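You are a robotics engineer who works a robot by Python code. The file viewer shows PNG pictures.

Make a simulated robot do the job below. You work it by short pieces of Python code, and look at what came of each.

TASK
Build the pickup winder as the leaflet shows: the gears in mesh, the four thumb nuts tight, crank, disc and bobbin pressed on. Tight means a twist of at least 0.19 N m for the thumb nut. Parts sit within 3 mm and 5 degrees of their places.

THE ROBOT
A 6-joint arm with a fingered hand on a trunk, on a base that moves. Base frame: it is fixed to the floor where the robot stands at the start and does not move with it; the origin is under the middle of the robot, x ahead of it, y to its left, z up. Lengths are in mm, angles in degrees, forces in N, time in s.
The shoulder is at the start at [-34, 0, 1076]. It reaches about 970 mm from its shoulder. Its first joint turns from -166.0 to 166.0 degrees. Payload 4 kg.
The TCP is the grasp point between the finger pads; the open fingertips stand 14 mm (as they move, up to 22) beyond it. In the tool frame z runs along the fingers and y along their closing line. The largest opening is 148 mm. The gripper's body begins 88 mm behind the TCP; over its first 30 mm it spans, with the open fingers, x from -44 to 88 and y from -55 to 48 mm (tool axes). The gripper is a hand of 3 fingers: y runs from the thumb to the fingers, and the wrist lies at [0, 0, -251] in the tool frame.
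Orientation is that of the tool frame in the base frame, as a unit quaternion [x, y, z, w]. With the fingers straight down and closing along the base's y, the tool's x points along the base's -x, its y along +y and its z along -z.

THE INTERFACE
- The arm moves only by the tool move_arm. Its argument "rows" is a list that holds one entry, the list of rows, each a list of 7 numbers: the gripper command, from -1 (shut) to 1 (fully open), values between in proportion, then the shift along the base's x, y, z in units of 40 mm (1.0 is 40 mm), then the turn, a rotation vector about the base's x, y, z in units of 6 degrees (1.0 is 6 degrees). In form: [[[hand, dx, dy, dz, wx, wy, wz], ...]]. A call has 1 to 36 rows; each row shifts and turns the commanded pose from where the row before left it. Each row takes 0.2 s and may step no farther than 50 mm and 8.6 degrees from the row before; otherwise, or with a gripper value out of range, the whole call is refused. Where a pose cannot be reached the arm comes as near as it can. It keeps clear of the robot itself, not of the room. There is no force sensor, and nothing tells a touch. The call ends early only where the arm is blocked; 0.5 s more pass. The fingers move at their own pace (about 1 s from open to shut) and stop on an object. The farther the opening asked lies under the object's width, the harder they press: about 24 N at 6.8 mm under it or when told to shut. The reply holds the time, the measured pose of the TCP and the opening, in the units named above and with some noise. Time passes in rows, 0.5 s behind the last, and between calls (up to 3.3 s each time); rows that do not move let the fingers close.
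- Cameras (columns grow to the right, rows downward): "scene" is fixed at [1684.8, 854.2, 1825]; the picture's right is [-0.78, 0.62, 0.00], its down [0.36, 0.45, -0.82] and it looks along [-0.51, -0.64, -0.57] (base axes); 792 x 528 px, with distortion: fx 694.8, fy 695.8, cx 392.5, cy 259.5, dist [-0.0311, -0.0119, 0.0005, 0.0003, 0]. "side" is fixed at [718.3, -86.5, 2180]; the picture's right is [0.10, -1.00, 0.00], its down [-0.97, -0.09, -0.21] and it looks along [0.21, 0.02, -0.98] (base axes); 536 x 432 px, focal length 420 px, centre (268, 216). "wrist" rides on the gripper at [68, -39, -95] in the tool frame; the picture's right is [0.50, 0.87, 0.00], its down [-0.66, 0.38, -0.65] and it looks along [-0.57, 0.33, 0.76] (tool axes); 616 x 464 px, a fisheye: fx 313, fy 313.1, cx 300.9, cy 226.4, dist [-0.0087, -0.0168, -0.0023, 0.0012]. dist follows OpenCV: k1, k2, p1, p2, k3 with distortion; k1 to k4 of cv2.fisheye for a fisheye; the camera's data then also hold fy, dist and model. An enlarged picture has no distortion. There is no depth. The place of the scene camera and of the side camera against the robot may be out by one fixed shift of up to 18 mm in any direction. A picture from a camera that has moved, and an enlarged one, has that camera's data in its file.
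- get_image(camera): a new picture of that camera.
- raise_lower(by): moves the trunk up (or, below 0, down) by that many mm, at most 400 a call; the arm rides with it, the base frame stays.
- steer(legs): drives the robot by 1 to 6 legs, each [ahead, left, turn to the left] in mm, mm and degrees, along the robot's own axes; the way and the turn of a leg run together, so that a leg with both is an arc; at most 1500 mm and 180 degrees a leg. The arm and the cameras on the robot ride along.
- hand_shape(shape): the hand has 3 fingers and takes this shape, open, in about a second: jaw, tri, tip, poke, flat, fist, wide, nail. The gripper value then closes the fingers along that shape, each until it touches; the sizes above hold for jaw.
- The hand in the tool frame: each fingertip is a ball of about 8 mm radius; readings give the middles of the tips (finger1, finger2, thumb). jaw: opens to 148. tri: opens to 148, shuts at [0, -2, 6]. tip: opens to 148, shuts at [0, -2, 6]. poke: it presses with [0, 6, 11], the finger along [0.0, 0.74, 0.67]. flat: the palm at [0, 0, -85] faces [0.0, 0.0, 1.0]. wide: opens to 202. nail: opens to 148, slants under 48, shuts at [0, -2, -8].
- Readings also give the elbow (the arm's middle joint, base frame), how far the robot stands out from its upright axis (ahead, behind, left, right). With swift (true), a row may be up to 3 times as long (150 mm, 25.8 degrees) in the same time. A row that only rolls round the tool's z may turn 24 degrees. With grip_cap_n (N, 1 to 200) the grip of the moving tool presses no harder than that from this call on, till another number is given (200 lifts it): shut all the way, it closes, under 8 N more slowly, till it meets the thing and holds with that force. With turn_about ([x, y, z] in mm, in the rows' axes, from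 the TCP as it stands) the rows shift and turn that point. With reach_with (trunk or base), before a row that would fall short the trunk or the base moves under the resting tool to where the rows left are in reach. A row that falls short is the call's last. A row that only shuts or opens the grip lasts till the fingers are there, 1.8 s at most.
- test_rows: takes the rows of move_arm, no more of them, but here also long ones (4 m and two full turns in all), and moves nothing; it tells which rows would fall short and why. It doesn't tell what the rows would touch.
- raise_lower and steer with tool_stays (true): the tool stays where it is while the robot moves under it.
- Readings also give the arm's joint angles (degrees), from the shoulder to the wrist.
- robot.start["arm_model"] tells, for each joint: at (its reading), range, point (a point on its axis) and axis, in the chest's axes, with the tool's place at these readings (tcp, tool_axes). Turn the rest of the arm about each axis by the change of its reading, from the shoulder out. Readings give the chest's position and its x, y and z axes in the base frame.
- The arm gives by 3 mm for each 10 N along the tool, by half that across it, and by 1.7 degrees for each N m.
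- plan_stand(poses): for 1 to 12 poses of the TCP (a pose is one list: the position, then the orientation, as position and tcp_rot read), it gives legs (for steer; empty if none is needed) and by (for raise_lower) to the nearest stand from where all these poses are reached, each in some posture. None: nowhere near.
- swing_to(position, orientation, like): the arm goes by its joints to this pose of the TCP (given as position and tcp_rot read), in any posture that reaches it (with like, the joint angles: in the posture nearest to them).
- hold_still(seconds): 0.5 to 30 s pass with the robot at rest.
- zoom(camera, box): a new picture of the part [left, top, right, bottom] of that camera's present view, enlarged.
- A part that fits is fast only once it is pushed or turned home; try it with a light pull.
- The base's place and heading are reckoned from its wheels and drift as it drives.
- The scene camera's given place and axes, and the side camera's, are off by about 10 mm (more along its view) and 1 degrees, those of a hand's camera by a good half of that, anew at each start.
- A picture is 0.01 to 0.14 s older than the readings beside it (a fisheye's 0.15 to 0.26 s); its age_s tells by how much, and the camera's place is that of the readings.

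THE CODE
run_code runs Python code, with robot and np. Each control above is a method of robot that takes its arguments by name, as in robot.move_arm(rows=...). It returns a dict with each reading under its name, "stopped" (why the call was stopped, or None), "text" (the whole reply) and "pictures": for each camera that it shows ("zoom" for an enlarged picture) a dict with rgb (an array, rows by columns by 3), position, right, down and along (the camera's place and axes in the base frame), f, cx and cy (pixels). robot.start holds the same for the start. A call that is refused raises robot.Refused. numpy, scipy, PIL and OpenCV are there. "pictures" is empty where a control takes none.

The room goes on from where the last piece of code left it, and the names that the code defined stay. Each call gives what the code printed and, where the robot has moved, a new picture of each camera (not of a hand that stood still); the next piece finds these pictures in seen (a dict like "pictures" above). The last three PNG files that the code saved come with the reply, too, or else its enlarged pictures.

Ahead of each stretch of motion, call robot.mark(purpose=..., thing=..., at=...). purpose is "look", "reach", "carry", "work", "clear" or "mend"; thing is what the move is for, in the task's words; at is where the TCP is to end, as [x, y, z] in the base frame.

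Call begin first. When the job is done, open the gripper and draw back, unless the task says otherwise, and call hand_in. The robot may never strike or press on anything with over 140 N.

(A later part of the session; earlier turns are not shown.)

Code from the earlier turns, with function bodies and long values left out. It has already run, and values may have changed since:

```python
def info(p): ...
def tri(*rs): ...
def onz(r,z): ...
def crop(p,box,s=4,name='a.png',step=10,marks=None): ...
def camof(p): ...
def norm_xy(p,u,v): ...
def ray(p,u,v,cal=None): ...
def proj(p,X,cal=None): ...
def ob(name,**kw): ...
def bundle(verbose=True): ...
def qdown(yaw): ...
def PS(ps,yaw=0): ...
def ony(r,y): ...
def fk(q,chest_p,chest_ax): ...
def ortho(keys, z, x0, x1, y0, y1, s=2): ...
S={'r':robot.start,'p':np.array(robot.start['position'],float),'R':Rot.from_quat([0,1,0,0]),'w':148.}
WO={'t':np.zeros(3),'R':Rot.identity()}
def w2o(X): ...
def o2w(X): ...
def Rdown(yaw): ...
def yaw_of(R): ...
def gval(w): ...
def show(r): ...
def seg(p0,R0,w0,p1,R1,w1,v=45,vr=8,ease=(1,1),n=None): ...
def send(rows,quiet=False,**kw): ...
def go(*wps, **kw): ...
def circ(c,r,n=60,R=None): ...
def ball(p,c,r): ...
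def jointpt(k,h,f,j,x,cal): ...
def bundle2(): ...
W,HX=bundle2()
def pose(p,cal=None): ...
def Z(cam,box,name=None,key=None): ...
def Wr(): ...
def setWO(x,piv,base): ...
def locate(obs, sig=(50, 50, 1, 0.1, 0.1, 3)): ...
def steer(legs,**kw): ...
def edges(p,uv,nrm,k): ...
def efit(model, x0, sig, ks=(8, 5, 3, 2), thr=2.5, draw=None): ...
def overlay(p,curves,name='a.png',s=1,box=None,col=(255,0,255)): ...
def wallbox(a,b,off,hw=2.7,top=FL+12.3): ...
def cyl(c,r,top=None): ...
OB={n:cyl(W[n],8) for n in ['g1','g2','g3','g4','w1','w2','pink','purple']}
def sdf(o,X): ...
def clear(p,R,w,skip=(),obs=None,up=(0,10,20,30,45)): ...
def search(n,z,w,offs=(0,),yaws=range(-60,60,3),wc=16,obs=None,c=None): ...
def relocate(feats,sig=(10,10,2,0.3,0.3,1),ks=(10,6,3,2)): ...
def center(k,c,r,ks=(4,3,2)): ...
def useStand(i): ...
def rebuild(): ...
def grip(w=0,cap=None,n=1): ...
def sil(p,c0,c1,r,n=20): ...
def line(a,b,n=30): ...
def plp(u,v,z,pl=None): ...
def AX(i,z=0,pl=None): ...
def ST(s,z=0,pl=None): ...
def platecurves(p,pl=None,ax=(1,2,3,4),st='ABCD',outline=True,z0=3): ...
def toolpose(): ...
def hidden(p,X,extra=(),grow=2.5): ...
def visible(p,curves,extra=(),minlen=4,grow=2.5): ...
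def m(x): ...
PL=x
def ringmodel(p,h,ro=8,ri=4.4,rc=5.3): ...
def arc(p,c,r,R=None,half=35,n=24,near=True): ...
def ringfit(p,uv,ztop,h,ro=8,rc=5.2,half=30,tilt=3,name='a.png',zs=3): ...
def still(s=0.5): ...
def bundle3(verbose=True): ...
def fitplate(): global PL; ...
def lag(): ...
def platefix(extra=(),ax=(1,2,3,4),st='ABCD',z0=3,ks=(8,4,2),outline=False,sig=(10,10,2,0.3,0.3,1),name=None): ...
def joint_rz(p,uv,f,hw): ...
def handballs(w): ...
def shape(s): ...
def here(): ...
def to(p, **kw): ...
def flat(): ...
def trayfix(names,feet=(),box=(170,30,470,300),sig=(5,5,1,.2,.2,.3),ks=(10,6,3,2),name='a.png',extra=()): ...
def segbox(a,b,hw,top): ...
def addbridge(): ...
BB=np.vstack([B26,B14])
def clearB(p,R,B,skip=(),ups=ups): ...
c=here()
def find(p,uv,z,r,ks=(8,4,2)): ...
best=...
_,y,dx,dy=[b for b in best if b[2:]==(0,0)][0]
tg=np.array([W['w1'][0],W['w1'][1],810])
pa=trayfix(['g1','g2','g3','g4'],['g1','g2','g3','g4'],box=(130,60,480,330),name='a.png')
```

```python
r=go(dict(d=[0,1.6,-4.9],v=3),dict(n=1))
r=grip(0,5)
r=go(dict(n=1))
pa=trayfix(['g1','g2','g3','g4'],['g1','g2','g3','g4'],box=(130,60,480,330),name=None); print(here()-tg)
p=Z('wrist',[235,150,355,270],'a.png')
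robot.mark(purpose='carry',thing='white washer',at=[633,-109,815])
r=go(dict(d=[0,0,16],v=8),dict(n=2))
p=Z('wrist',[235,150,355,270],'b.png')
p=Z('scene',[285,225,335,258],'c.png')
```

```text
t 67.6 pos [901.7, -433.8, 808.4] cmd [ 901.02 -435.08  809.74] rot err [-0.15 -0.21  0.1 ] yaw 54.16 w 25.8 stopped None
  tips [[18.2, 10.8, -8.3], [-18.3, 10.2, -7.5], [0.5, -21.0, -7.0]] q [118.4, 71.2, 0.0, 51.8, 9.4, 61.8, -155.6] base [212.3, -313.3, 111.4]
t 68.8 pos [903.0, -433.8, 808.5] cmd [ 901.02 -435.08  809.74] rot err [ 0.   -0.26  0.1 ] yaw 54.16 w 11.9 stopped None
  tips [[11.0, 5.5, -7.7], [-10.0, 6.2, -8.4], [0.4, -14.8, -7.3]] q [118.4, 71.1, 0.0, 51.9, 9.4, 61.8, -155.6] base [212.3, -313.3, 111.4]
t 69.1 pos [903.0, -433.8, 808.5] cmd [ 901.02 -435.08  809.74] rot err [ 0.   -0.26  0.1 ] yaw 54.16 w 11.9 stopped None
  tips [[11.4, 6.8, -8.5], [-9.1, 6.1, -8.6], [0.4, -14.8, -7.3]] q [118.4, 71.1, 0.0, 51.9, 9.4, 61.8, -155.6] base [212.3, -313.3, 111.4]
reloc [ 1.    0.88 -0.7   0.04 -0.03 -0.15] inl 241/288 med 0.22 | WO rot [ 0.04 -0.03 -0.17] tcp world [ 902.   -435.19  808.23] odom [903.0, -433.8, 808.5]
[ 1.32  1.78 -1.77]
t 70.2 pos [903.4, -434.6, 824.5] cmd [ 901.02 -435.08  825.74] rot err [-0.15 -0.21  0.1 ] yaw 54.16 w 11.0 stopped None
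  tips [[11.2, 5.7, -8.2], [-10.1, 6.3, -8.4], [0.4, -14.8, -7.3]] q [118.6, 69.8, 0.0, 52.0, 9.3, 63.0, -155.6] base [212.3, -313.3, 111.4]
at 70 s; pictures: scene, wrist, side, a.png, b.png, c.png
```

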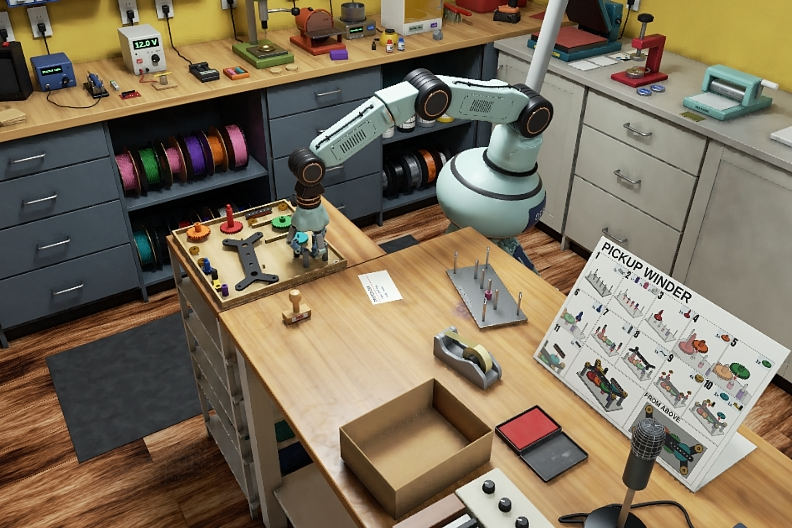

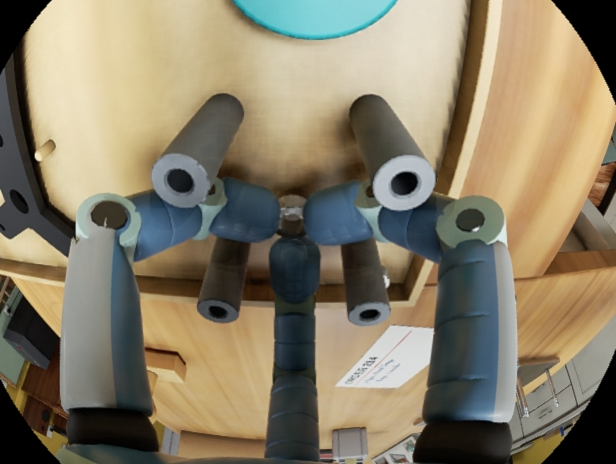

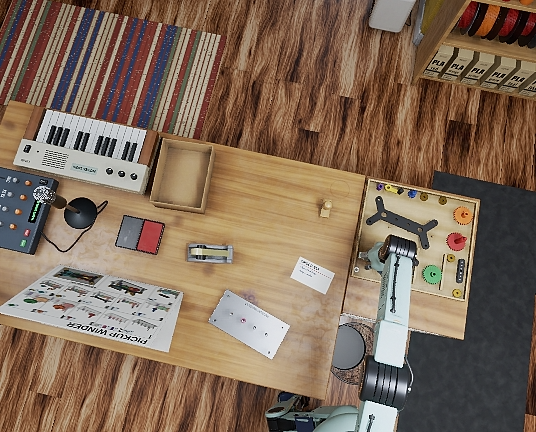

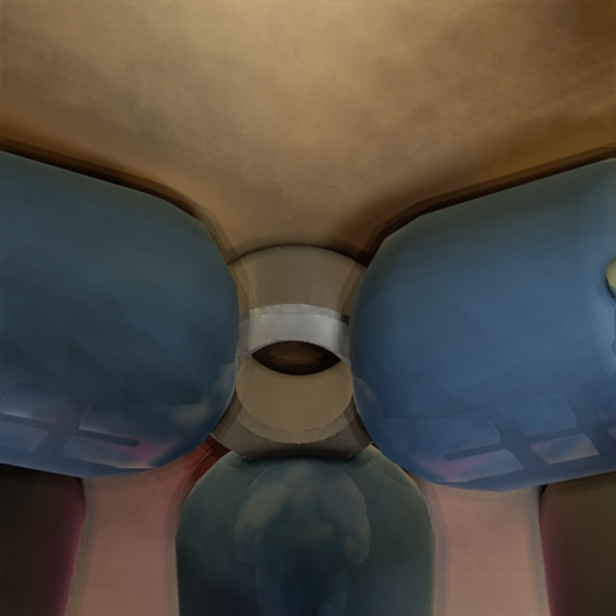

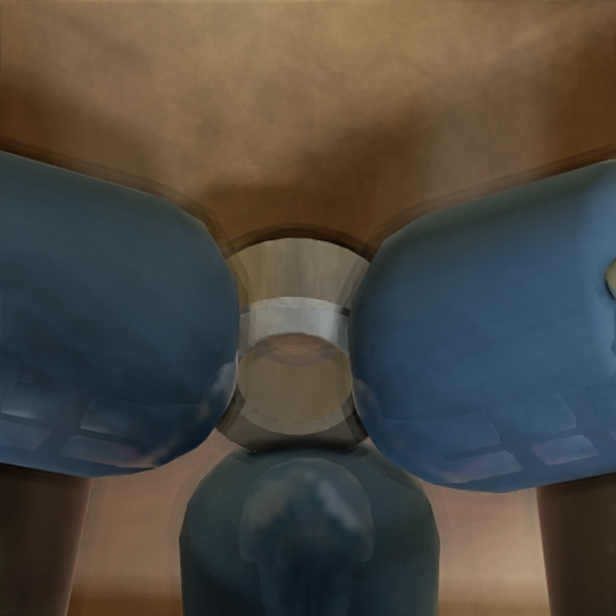

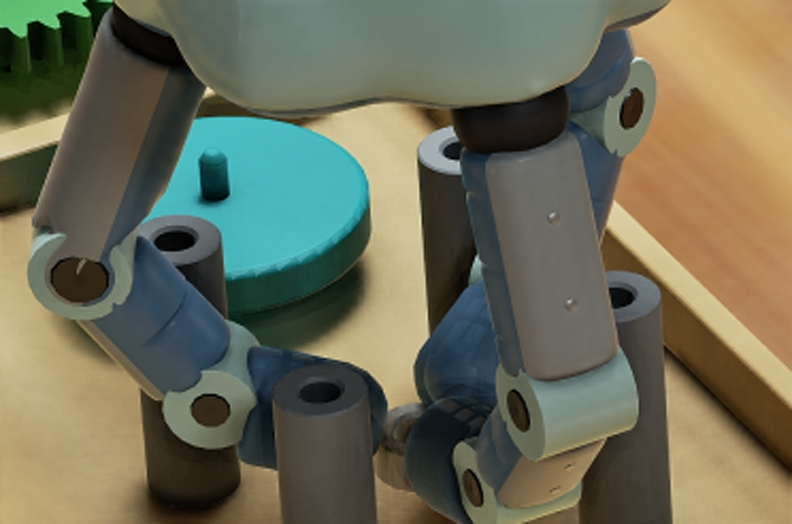

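```python
a=AX(2,PL[9]); robot.mark(purpose='carry',thing='white washer',at=[float(a[0]),float(a[1]),815])
useStand(1)
c=o2w(S['p']); off=Rdown(66).apply([0.8,-1.5,0])
r=go(dict(d=[0,0,45],v=14),dict(d=[-10,15,22],v=30),dict(p=[a[0]+12,a[1]-18,895],yaw=66,v=40),dict(p=[a[0]-off[0],a[1]-off[1],880],v=15),dict(d=[0,0,-4],n=2),dict(n=3))
t,R=toolpose(); ex=[[*(t+R.apply([0,0,-2])),9]]
platefix(ex,z0=18,name='a.png')
pc=Z('wrist',[235,150,355,270],'b.png')
ps=Z('scene',[455,240,515,280],'c.png')
```

```text
t 74.9 pos [649.3, -67.6, 873.2] cmd [648.46 -68.69 876.  ] rot err [-0.06  0.1  -0.24] yaw 66.01 w 12.5 stopped None
  tips [[11.2, 6.0, -9.5], [-11.6, 3.8, -8.6], [0.1, -13.5, -8.6]] q [79.2, 33.8, 0.0, 102.7, 14.0, 42.7, -133.9] base [212.3, -313.3, 111.4]
reloc [-0.08 -2.22  0.56 -0.23 -0.04  0.06] inl 487/561 med 0.39 | WO rot [-0.23 -0.04 -0.19] tcp world [650.38 -69.65 873.76] odom [649.3, -67.6, 873.2]
at 75 s; pictures: scene, wrist, side, a.png, b.png, c.png
```

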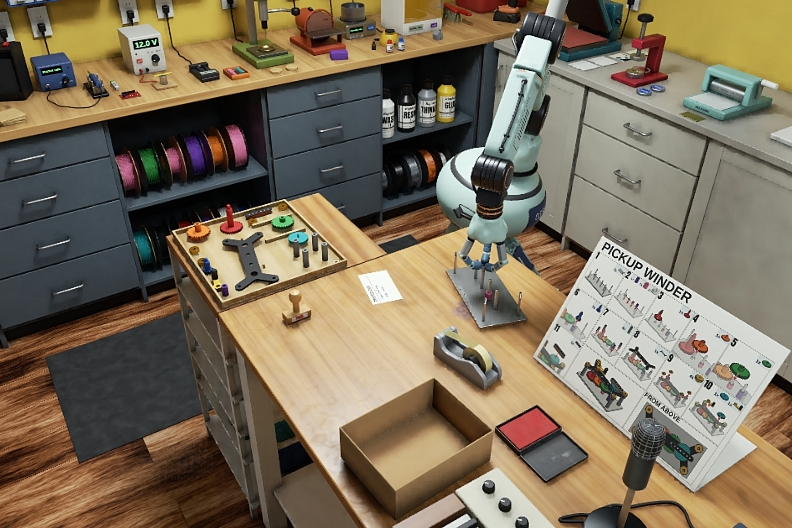

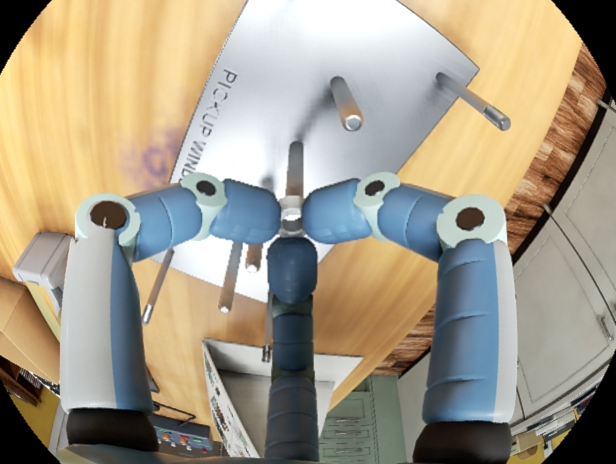

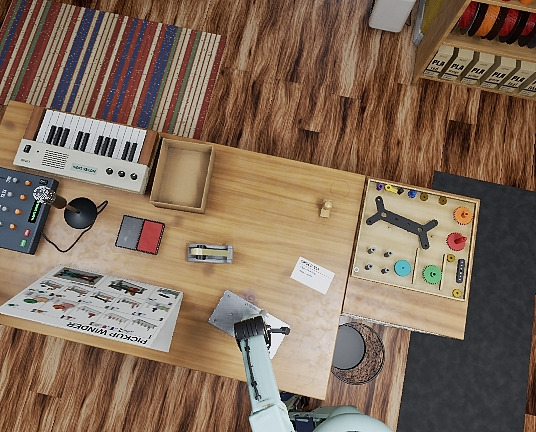

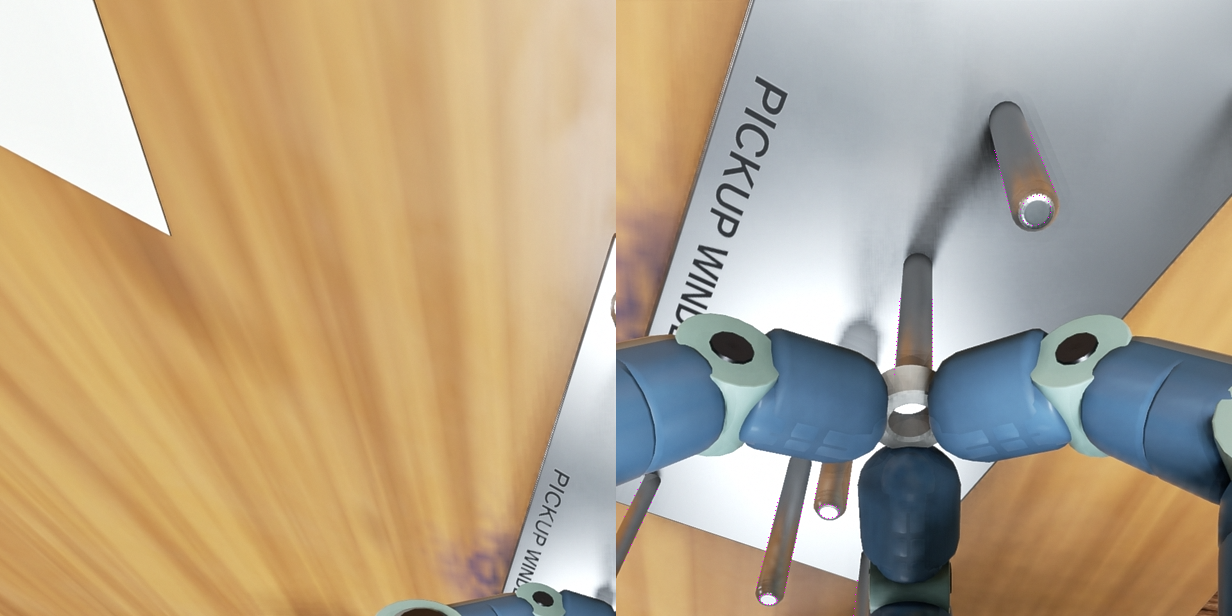

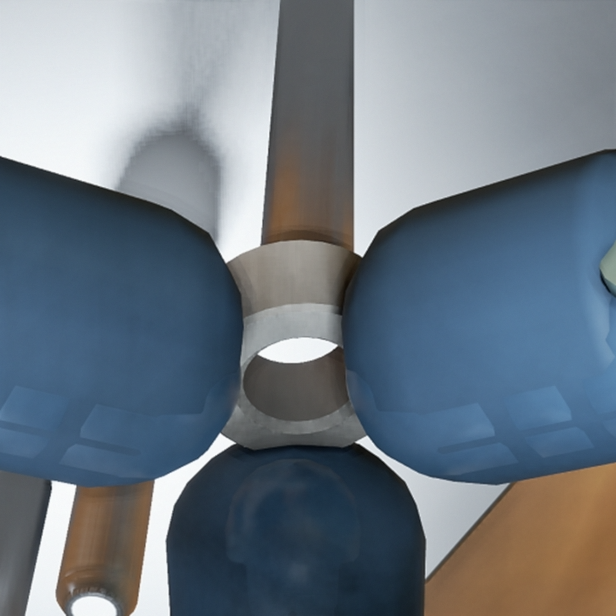

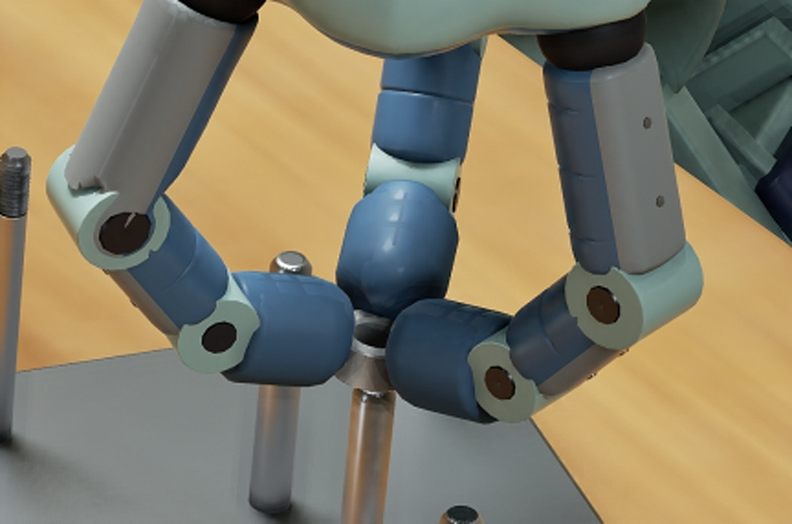

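```python
print('scene pred ax1,ax3,studA',proj(ps,AX(1,PL[9])),proj(ps,AX(3,PL[9])),proj(ps,ST('A',PL[10])), 'ax2',proj(ps,AX(2,PL[9])))
X,e=tri(ray(pc,299,379),ray(ps,372,332)); t,R=toolpose(); print(X,e,'tool',R.inv().apply(X-t),'offset',AX(2,PL[9])-X)
def m(x):
    c=x[:3]; b=c-[0,0,7]
    return [(pc,circ(c-[0,0,.5],4.4,40)),(pc,arc(pc,c,7.6,half=30)),(pc,arc(pc,b,7.93,half=35)),(pc,arc(pc,c,7.93,half=35,near=False)),(ps,arc(ps,b,7.93,half=30)),(ps,arc(ps,c,7.6,half=20))]
x,q=efit(m,X,[3,3,3],ks=(7,4,2)); print(x,q,'offset',AX(2,PL[9])-x)
overlay(pc,[C for p,C in m(x) if p is pc]+sil(pc,AX(2,3),AX(2,50),4),'a.png',2,(200,200,420,480))
overlay(ps,[circ(x,7.9),circ(x-[0,0,7],7.9)]+platecurves(ps,outline=False),'b.png',3,(240,230,480,440))
```

```text
scene pred ax1,ax3,studA [291.15 262.57] [461.59 518.16] [ 16.16 152.45] ax2 [374.65 387.79]
[650.93 -71.49 878.89] [0.1101799609441774, 0.11017996094417207] tool [ 1.48 -1.26 -5.12] offset [ -0.27   1.62 -11.73]
[650.88 -70.99 878.6 ] inl 75/160 med 0.51 offset [ -0.22   1.13 -11.44]
at 75 s; pictures: a.png, b.png
```

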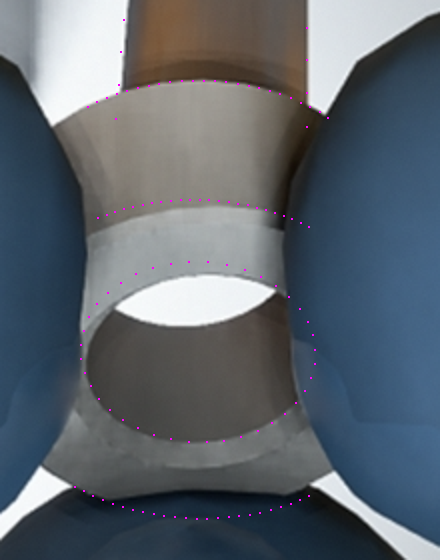

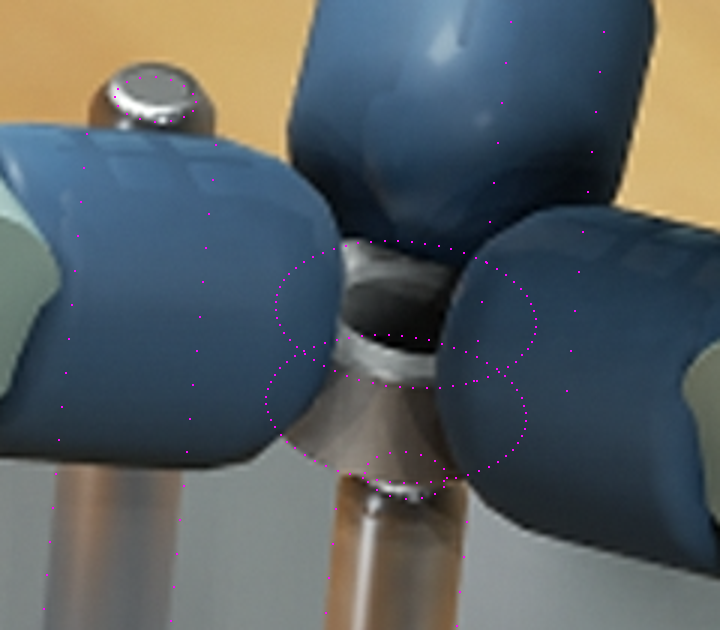

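```python
flat()
r=go(dict(d=[-0.4,1.2,-1],n=1),dict(d=[0,0,-13],v=3),dict(n=1))
pc=Z('wrist',[235,150,355,270],'a.png')
ps=Z('scene',[455,245,515,285],'b.png')
```

```text
t 76.4 pos [648.0, -66.1, 860.2] cmd [648.05 -67.5  862.  ] rot err [-0.06  0.1  -0.24] yaw 66.01 w 12.5 stopped None
  tips [[11.2, 6.0, -9.5], [-10.7, 6.3, -8.4], [0.1, -13.5, -8.6]] q [78.9, 35.1, 0.0, 103.0, 14.5, 41.1, -134.2] base [212.3, -313.3, 111.4]
at 76 s; pictures: scene, wrist, side, a.png, b.png
```

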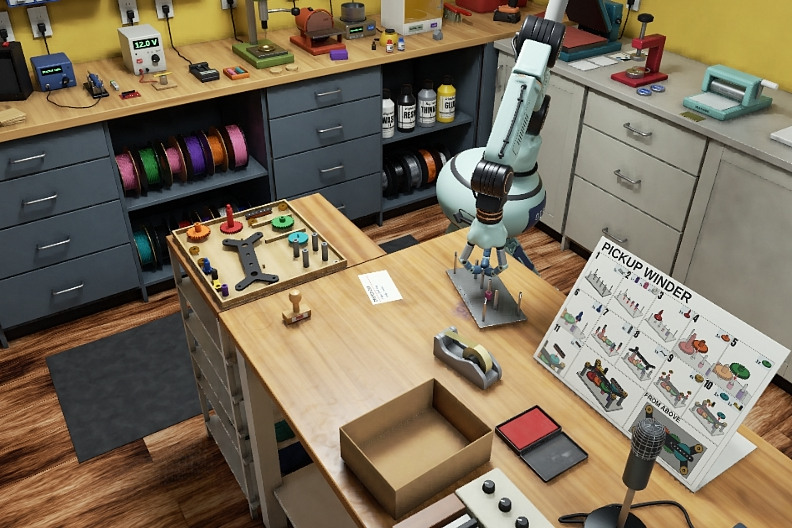

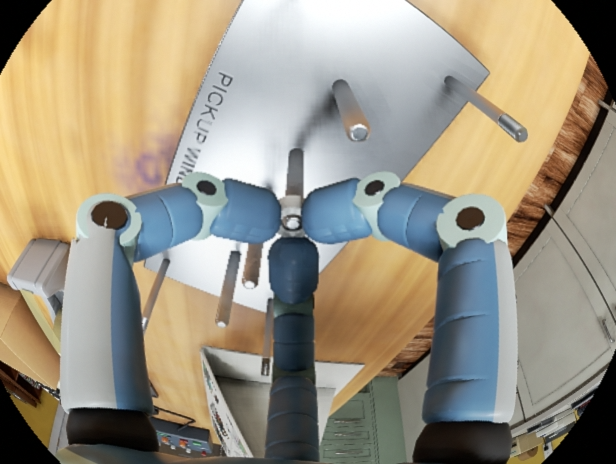

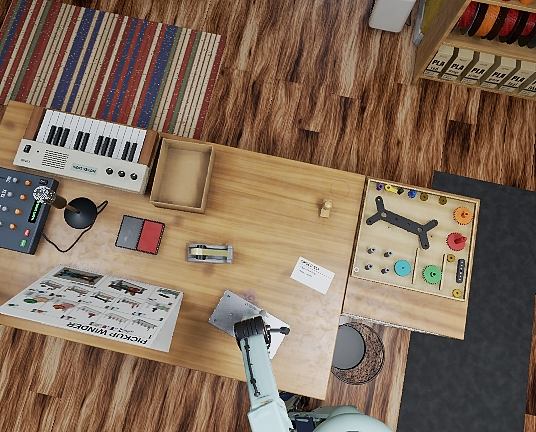

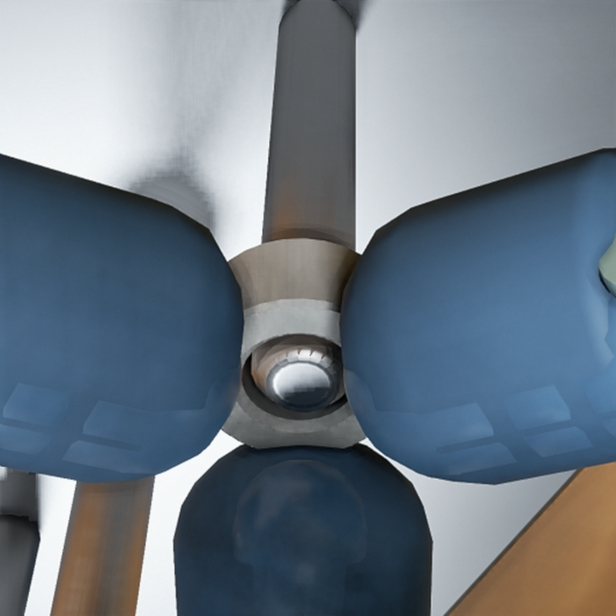

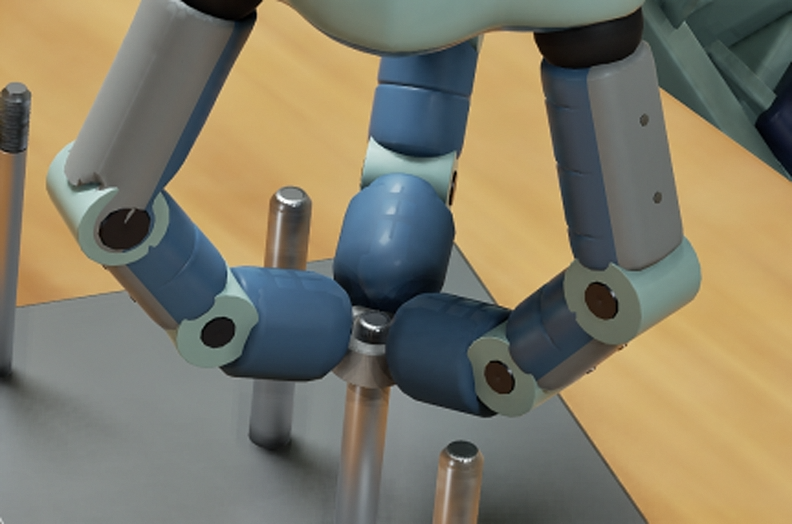

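```python
dz=815.0-here()[2]
r=go(dict(d=[0,0,dz+5],v=12),dict(d=[0,0,-5],v=3))
robot.mark(purpose='clear',thing='white washer',at=[651,-70,895])
grip(26)
useStand(1); WO['t']+=np.array([-0.8,-0.6,0.3])
c=o2w(S['p']); go(dict(p=[c[0],c[1],840],v=20),dict(p=[c[0],c[1],893],v=35),quiet=True)
yw=-6; th=Rdown(yw).apply([0,-81.8,0]); c0=W['w2']-th
robot.mark(purpose='reach',thing='second white washer',at=[float(c0[0]),float(c0[1]),827])
r=go(dict(p=[c[0]+45,c[1]-45,905],yaw=50),dict(p=[c0[0],c0[1],885],yaw=yw,w=148),dict(p=[c0[0],c0[1],842],v=18),dict(d=[0,0,-3],n=2),dict(n=3))
pa=trayfix(['g1','g2','g3','g4','w2'],['g1','g2','g4'],box=(20,40,250,270),name='a.png',ks=(14,8,4,2)); t,R=toolpose()
print('thumb',t+R.apply([0,-81.8,5.7]),W['w2'])
p=Z('scene',[305,235,360,272],None)
overlay(p,[ball(p,t+R.apply([0,-81.8,5.7]),9)],'b.png')
p=Z('scene',[455,255,545,315],'c.png')
```

```text
t 78.1 pos [647.6, -68.1, 816.1] cmd [648.05 -67.5  816.24] rot err [-0.06  0.1  -0.24] yaw 66.01 w 12.0 stopped None
  tips [[11.2, 6.0, -9.5], [-10.7, 6.3, -8.4], [0.1, -13.5, -8.6]] q [78.0, 40.0, 0.0, 103.2, 16.2, 36.0, -135.5] base [212.3, -313.3, 111.4]
t 79.1 pos [647.6, -68.2, 815.7] cmd [648.05 -67.5  816.24] rot err [-0.06  0.1  -0.24] yaw 66.01 w 25.1 stopped None
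  tips [[18.1, 9.5, -9.2], [-18.1, 10.0, -8.1], [0.0, -21.0, -8.7]] q [78.0, 40.0, 0.0, 103.3, 16.2, 36.0, -135.5] base [212.3, -313.3, 111.4]
t 84.2 pos [875.9, -297.8, 837.0] cmd [ 874.59 -297.68  838.7 ] rot err [0.23 0.1  0.02] yaw -5.73 w 146.9 stopped None
  tips [[70.5, 41.2, 6.2], [-71.2, 40.6, 5.4], [0.1, -81.7, 5.7]] q [107.2, 61.1, 0.0, 64.1, 11.1, 58.2, -86.0] base [212.3, -313.3, 111.4]
reloc [-0.    0.16 -0.94 -0.29  0.06  0.08] inl 169/198 med 0.21 | WO rot [-0.29  0.06 -0.17] tcp world [ 875.25 -299.05  836.36] odom [875.9, -297.8, 837.0]
thumb [ 866.84 -380.4   830.34] [ 865.4  -380.44  814.51]
at 84 s; pictures: scene, wrist, side, a.png, b.png, c.png
```

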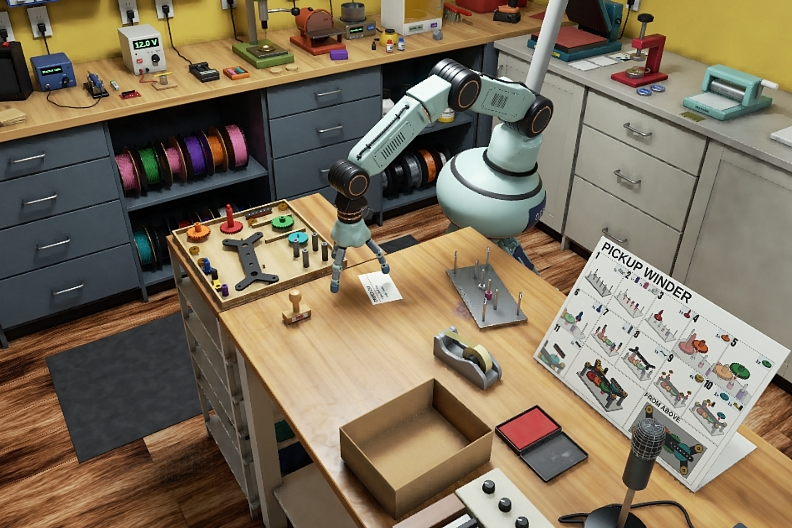

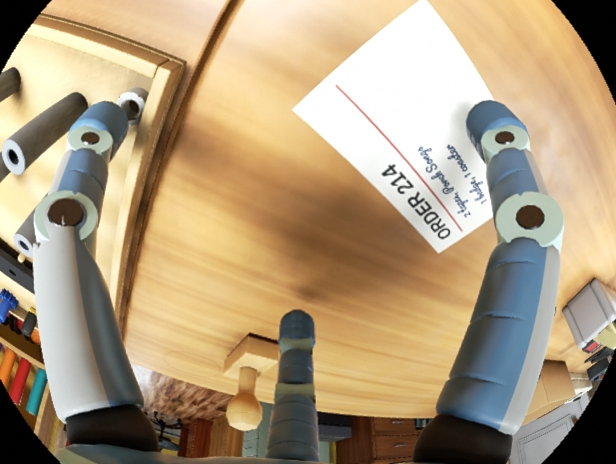

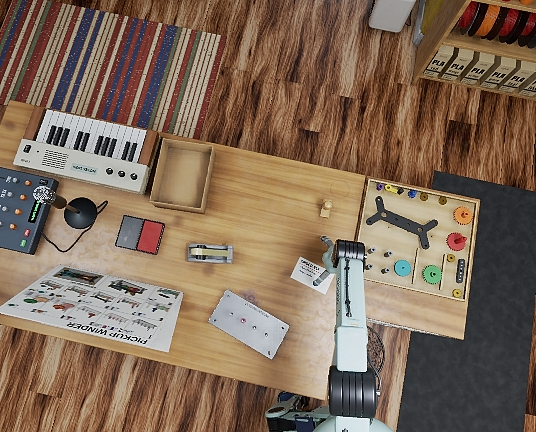

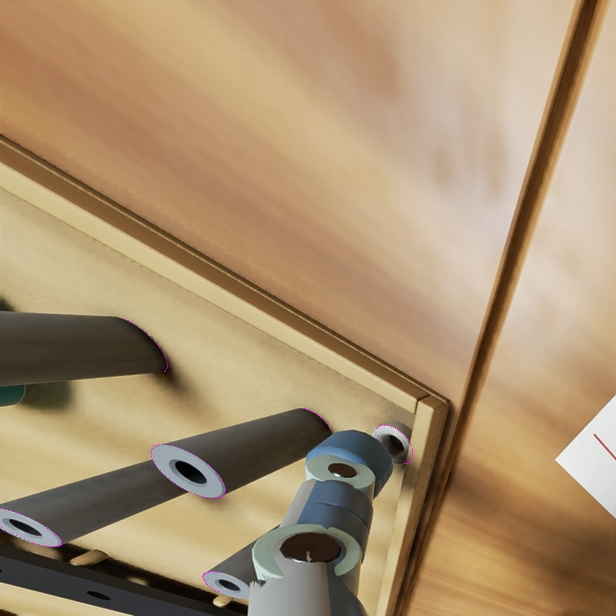

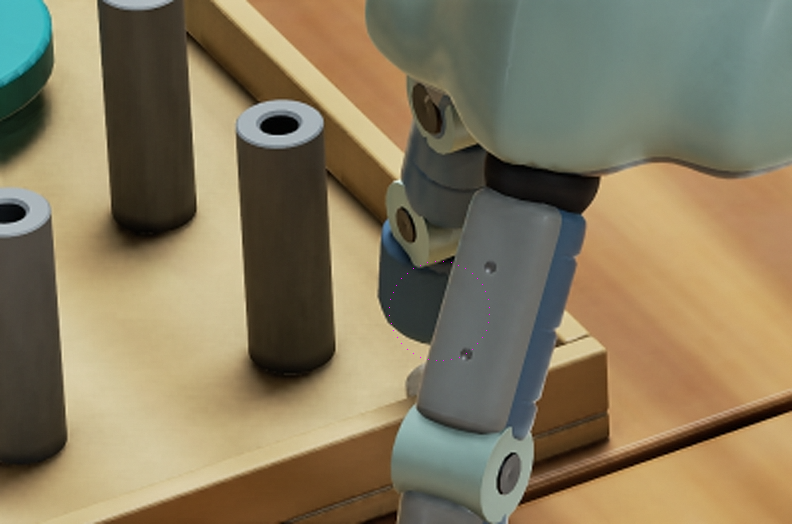

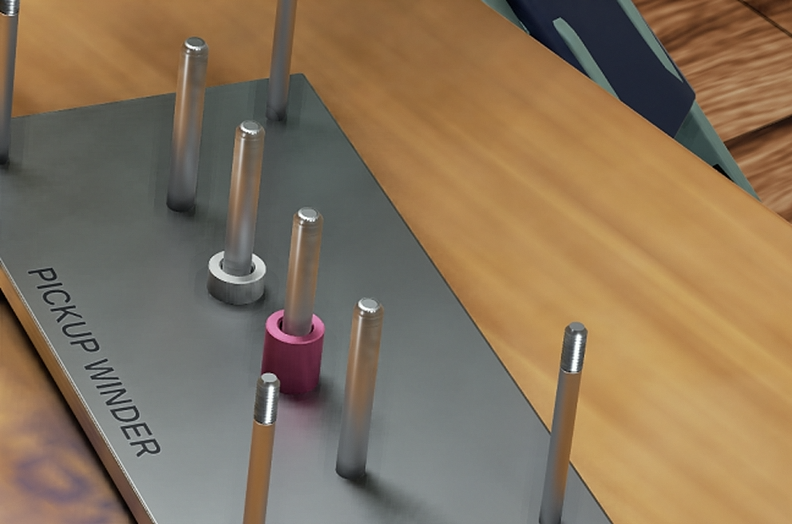

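```python
robot.mark(purpose='work',thing='second white washer',at=[911,-354,825])
t,R=toolpose(); tp=t+R.apply([0,-81.8,5.7]); d0=W['w2']-tp
r=go(dict(d=[d0[0]+0.3,d0[1]+0.3,-5],n=1),dict(d=[0,0,825.0-(t[2]-5)],v=3),dict(n=1))
p=Z('wrist',[60,50,200,190],'a.png')
path=np.array([W['w2'][:2],(880,-392),(896,-399),(902.5,-412),(901.5,-435.5)])
r=go(*[dict(d=[*(b-a),0],v=7) for a,b in zip(path[:-1],path[1:])],dict(n=1))
p=Z('wrist',[60,50,200,190],'b.png')
robot.mark(purpose='reach',thing='second white washer',at=[901,-434,809])
c=o2w(S['p'])
r=go(dict(d=[0,0,8],n=1),dict(p=[c[0],c[1],888],v=30),dict(p=[901,-434,880],yaw=54,w=26),dict(n=2),dict(p=[901,-434,863],v=14),dict(d=[0,0,-3],n=2),dict(n=2))
pa=trayfix(['g1','g2','g3','g4'],['g1','g2','g3','g4'],box=(150,30,450,300),name='c.png',ks=(14,8,4,2))
```

```text
t 85.3 pos [873.9, -296.7, 826.1] cmd [ 873.45 -297.43  827.34] rot err [ 0.11 -0.01  0.02] yaw -5.73 w 146.9 stopped None
  tips [[70.5, 41.2, 6.2], [-71.2, 40.6, 5.4], [0.1, -81.7, 5.7]] q [107.0, 61.8, 0.0, 64.7, 11.3, 56.9, -86.1] base [212.3, -313.3, 111.4]
t 88.6 pos [909.7, -352.1, 825.7] cmd [ 909.71 -352.38  827.34] rot err [ 0.12  0.11 -0.09] yaw -5.84 w 146.9 stopped None
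  tips [[70.5, 41.2, 6.2], [-71.2, 40.6, 5.4], [0.1, -81.7, 5.7]] q [111.8, 69.2, 0.0, 50.7, 10.0, 64.1, -89.0] base [212.3, -313.3, 111.4]
t 92.6 pos [902.1, -430.5, 859.7] cmd [ 902.04 -432.67  860.64] rot err [-0.15  0.05  0.09] yaw 54.26 w 25.6 stopped None
  tips [[17.0, 9.4, -8.5], [-18.2, 10.3, -8.2], [0.3, -21.4, -8.1]] q [118.7, 67.1, 0.0, 51.2, 9.1, 66.7, -155.3] base [212.3, -313.3, 111.4]
reloc [-1.6  -1.37  1.08  0.16 -0.1   0.07] inl 242/261 med 0.15 | WO rot [ 0.16 -0.1  -0.1 ] tcp world [ 899.47 -433.2   860.14] odom [902.1, -430.5, 859.7]
at 93 s; pictures: scene, wrist, side, a.png, b.png, c.png
```

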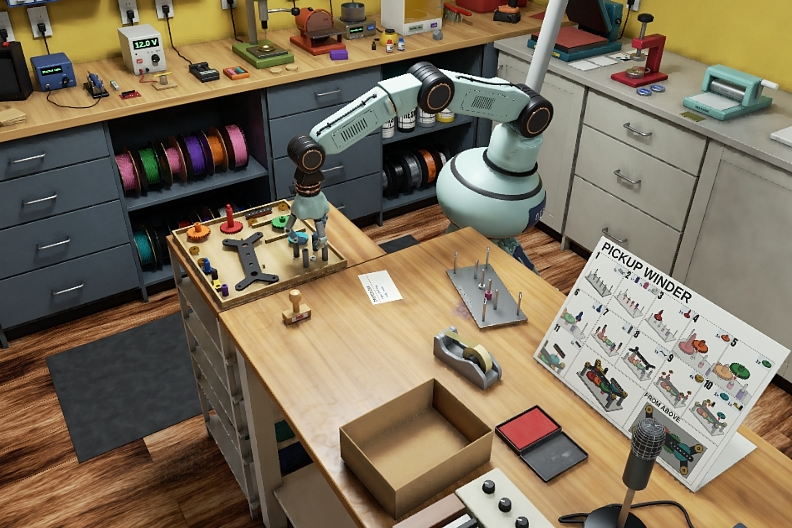

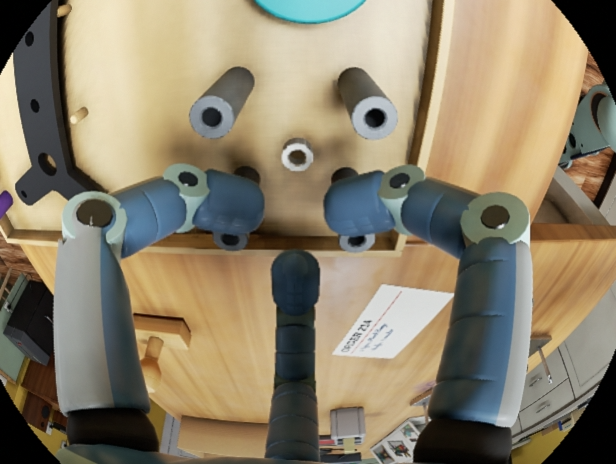

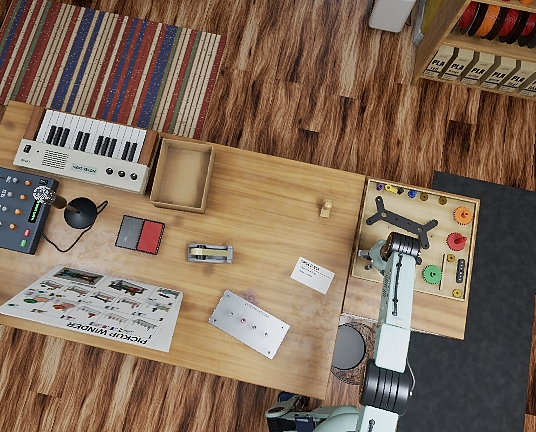

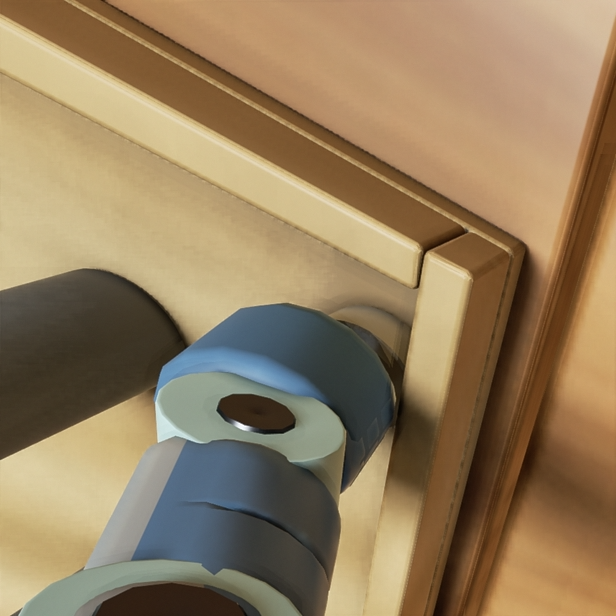

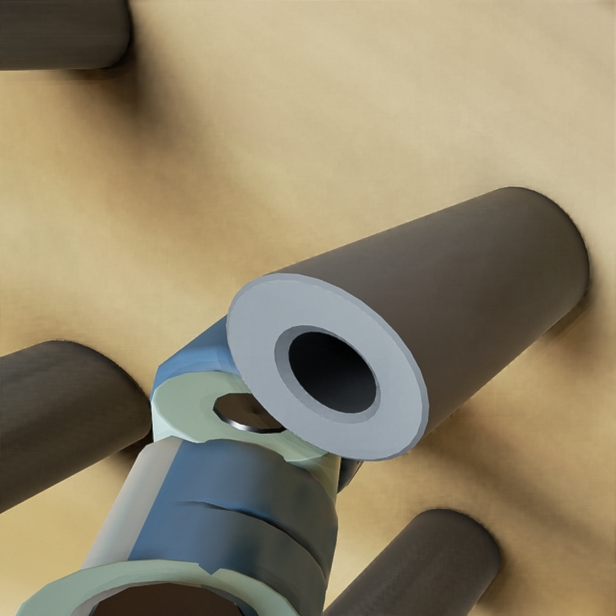

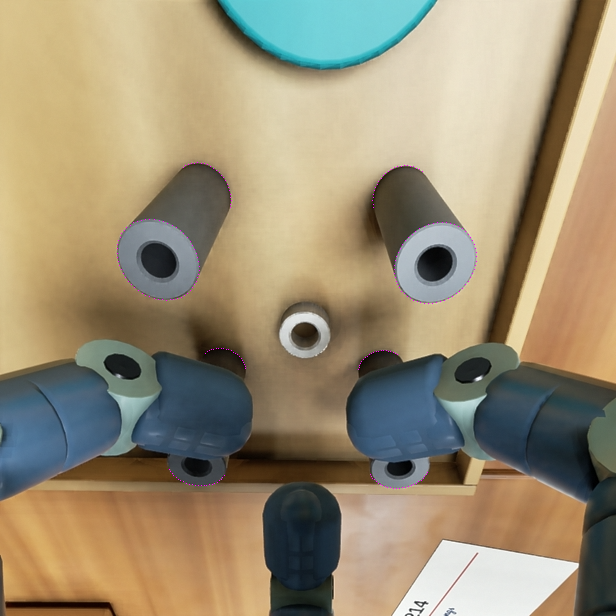

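```python
W['w2']=find(pa,(304,334),814.4,7.93); OB['w2']=cyl(W['w2'],8); OB.pop('w1',None)
best=sorted([(clearB(np.array([W['w2'][0]+dx,W['w2'][1]+dy,810]),Rdown(y),BB,skip=['w2']),y,dx,dy) for y in range(46,62,2) for dx in(-1,0,1) for dy in(-1,0,1)],reverse=True)
print(best[:3]); _,y,dx,dy=best[0]
tg=np.array([W['w2'][0]+dx,W['w2'][1]+dy,809.0])
r=go(to([tg[0],tg[1],852],yaw=y,n=1),to([tg[0],tg[1],816],v=10),to([tg[0],tg[1],812.5],n=2),dict(n=2))
pa=trayfix(['g1','g2','g3','g4'],['g1','g2','g3','g4'],box=(130,60,480,330),name=None); print(here()-tg)
d=tg-here(); d[:2]*=0.6; d[2]-=0.4
r=go(dict(d=d,n=2),dict(n=1),quiet=True); r=grip(0,5)
robot.mark(purpose='carry',thing='second white washer',at=[633,-109,815])
r=go(dict(d=[0,0,16],v=8),dict(d=[0,0,45],v=14))
if r['width']>8:
    a=AX(1,PL[9]); useStand(1); off=Rdown(66).apply([1.3,-1.2,0])
    r=go(dict(d=[-10,15,25],v=30),dict(p=[a[0]+12,a[1]-12,897],yaw=66,v=40),dict(p=[a[0]-off[0],a[1]-off[1]+1,881],v=15),dict(d=[0,0,-4],n=2),dict(n=3))
    t,R=toolpose(); ex=[[*(t+R.apply([0,0,-2])),9]]
    platefix(ex,z0=18)
    pc=Z('wrist',[235,150,355,270],'b.png')
    ps=Z('scene',[450,232,510,272],'c.png')
```

```text
found [ 900.27 -435.77    7.94] inl 59/60 med 0.13
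[((2.9, 'g3'), 54, 0, 1), ((2.9, 'g1'), 54, 1, 1), ((2.4, 'g3'), 54, -1, 1)]
t 94.5 pos [903.7, -432.0, 812.8] cmd [ 902.84 -434.25  813.01] rot err [-0.15  0.05  0.16] yaw 54.26 w 25.6 stopped None
  tips [[17.0, 9.4, -8.5], [-18.2, 10.3, -8.2], [0.3, -21.4, -8.1]] q [118.3, 71.2, 0.0, 51.1, 9.5, 62.7, -155.6] base [212.3, -313.3, 111.4]
reloc [ 1.04  1.23  0.54 -0.04 -0.03  0.04] inl 242/288 med 0.21 | WO rot [-0.04 -0.03 -0.05] tcp world [ 902.11 -433.47  813.78] odom [903.7, -432.0, 812.8]
[1.84 1.31 4.78]
t 96.3 pos [901.6, -433.6, 806.2] cmd [ 901.73 -435.03  807.83] rot err [-0.15  0.05  0.16] yaw 54.26 w 11.6 stopped None
  tips [[11.6, 6.8, -8.4], [-11.7, 6.9, -7.6], [0.3, -12.6, -8.5]] q [118.4, 71.4, 0.0, 51.6, 9.5, 62.0, -155.8] base [212.3, -313.3, 111.4]
t 98.1 pos [901.3, -434.4, 868.0] cmd [ 901.73 -435.03  868.83] rot err [-0.15  0.05  0.16] yaw 54.26 w 12.8 stopped None
  tips [[11.6, 6.8, -8.4], [-12.3, 6.7, -9.0], [0.3, -13.3, -8.9]] q [119.1, 66.4, 0.0, 51.7, 9.0, 67.1, -155.6] base [212.3, -313.3, 111.4]
t 102.0 pos [631.5, -103.7, 876.4] cmd [ 632.07 -106.13  877.  ] rot err [ 0.07  0.32 -0.08] yaw 66.17 w 12.8 stopped None
  tips [[12.4, 5.5, -9.1], [-11.5, 6.3, -8.7], [0.3, -13.3, -8.9]] q [82.0, 30.3, 0.0, 109.9, 15.4, 39.6, -138.4] base [212.3, -313.3, 111.4]
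reloc [-1.11 -2.76  0.35 -0.02 -0.21  0.16] inl 490/633 med 0.48 | WO rot [-0.02 -0.22 -0.09] tcp world [ 631.4  -106.21  876.75] odom [631.5, -103.7, 876.4]
at 102 s; pictures: scene, wrist, side, b.png, c.png
```

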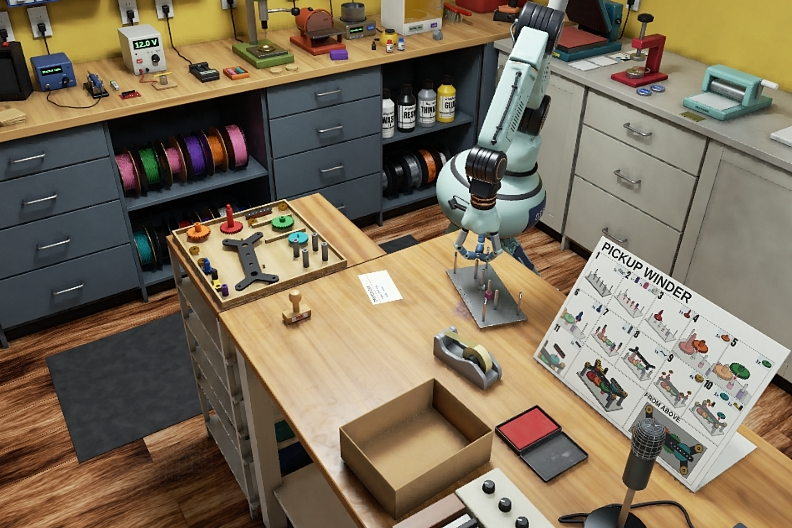

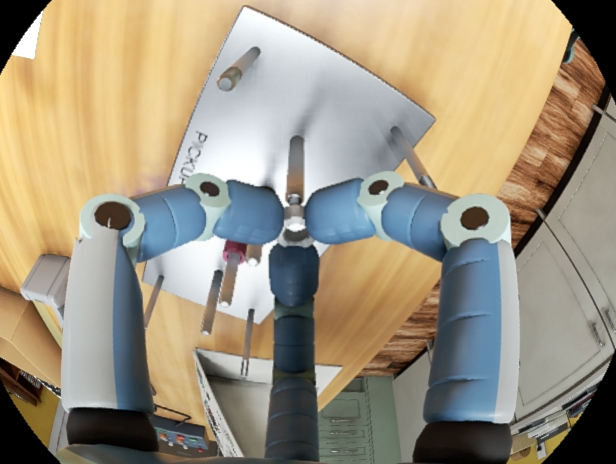

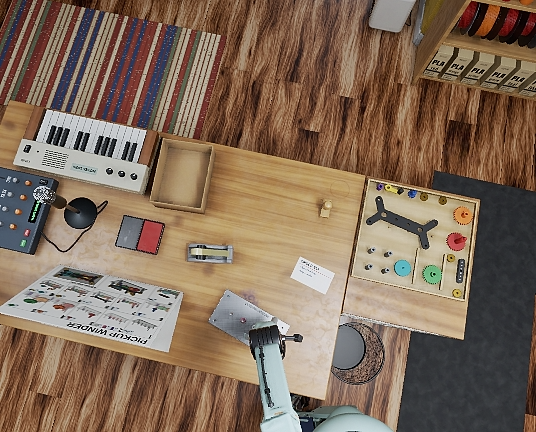

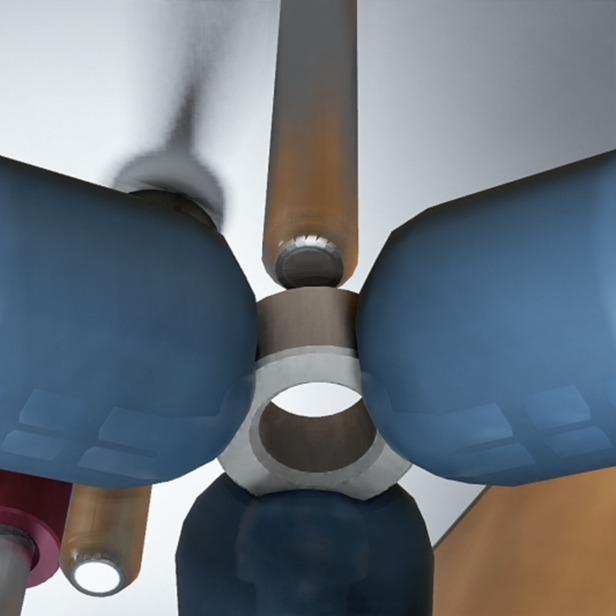

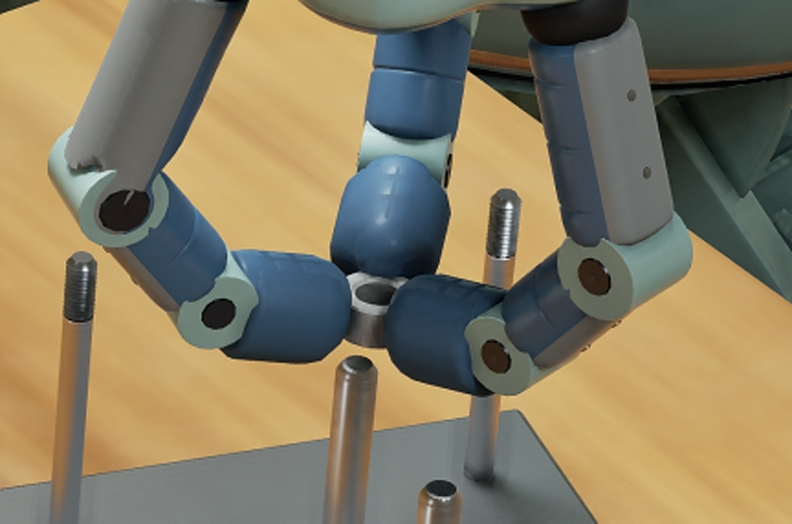

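```python
Xp,e1=tri(ray(pc,309,266),ray(ps,357,363)); X,e=tri(ray(pc,317,426),ray(ps,375,292)); t,R=toolpose()
print(Xp,e1,AX(1,PL[9]),X,e,'tool',R.inv().apply(X-t),'offset',Xp-X)
d=Xp-X; flat(); hz=X[2]-t[2]
if np.hypot(*d[:2])<5 and max(e+e1)<0.7:
    r=go(dict(d=[d[0],d[1],-2],n=2),dict(d=[0,0,d[2]+2-1.5],v=3),dict(n=1))
pc=Z('wrist',[235,150,355,270],'a.png')
ps=Z('scene',[450,238,510,278],'b.png')
```

```text
[ 633.45 -108.99  867.77] [0.07986775353330888, 0.0798677535332876] [ 633.63 -108.57  867.16] [ 632.38 -106.93  884.46] [0.0975777195903362, 0.09757771959025546] tool [ 0.25 -1.17 -7.72] offset [  1.07  -2.06 -16.7 ]
t 104.0 pos [633.5, -107.2, 858.1] cmd [ 633.14 -108.19  858.8 ] rot err [ 0.07  0.32 -0.08] yaw 66.17 w 12.8 stopped None
  tips [[12.4, 5.5, -9.1], [-11.5, 6.3, -8.7], [0.3, -13.3, -8.9]] q [81.9, 32.4, 0.0, 110.4, 16.2, 37.2, -139.4] base [212.3, -313.3, 111.4]
at 104 s; pictures: scene, wrist, side, a.png, b.png
```

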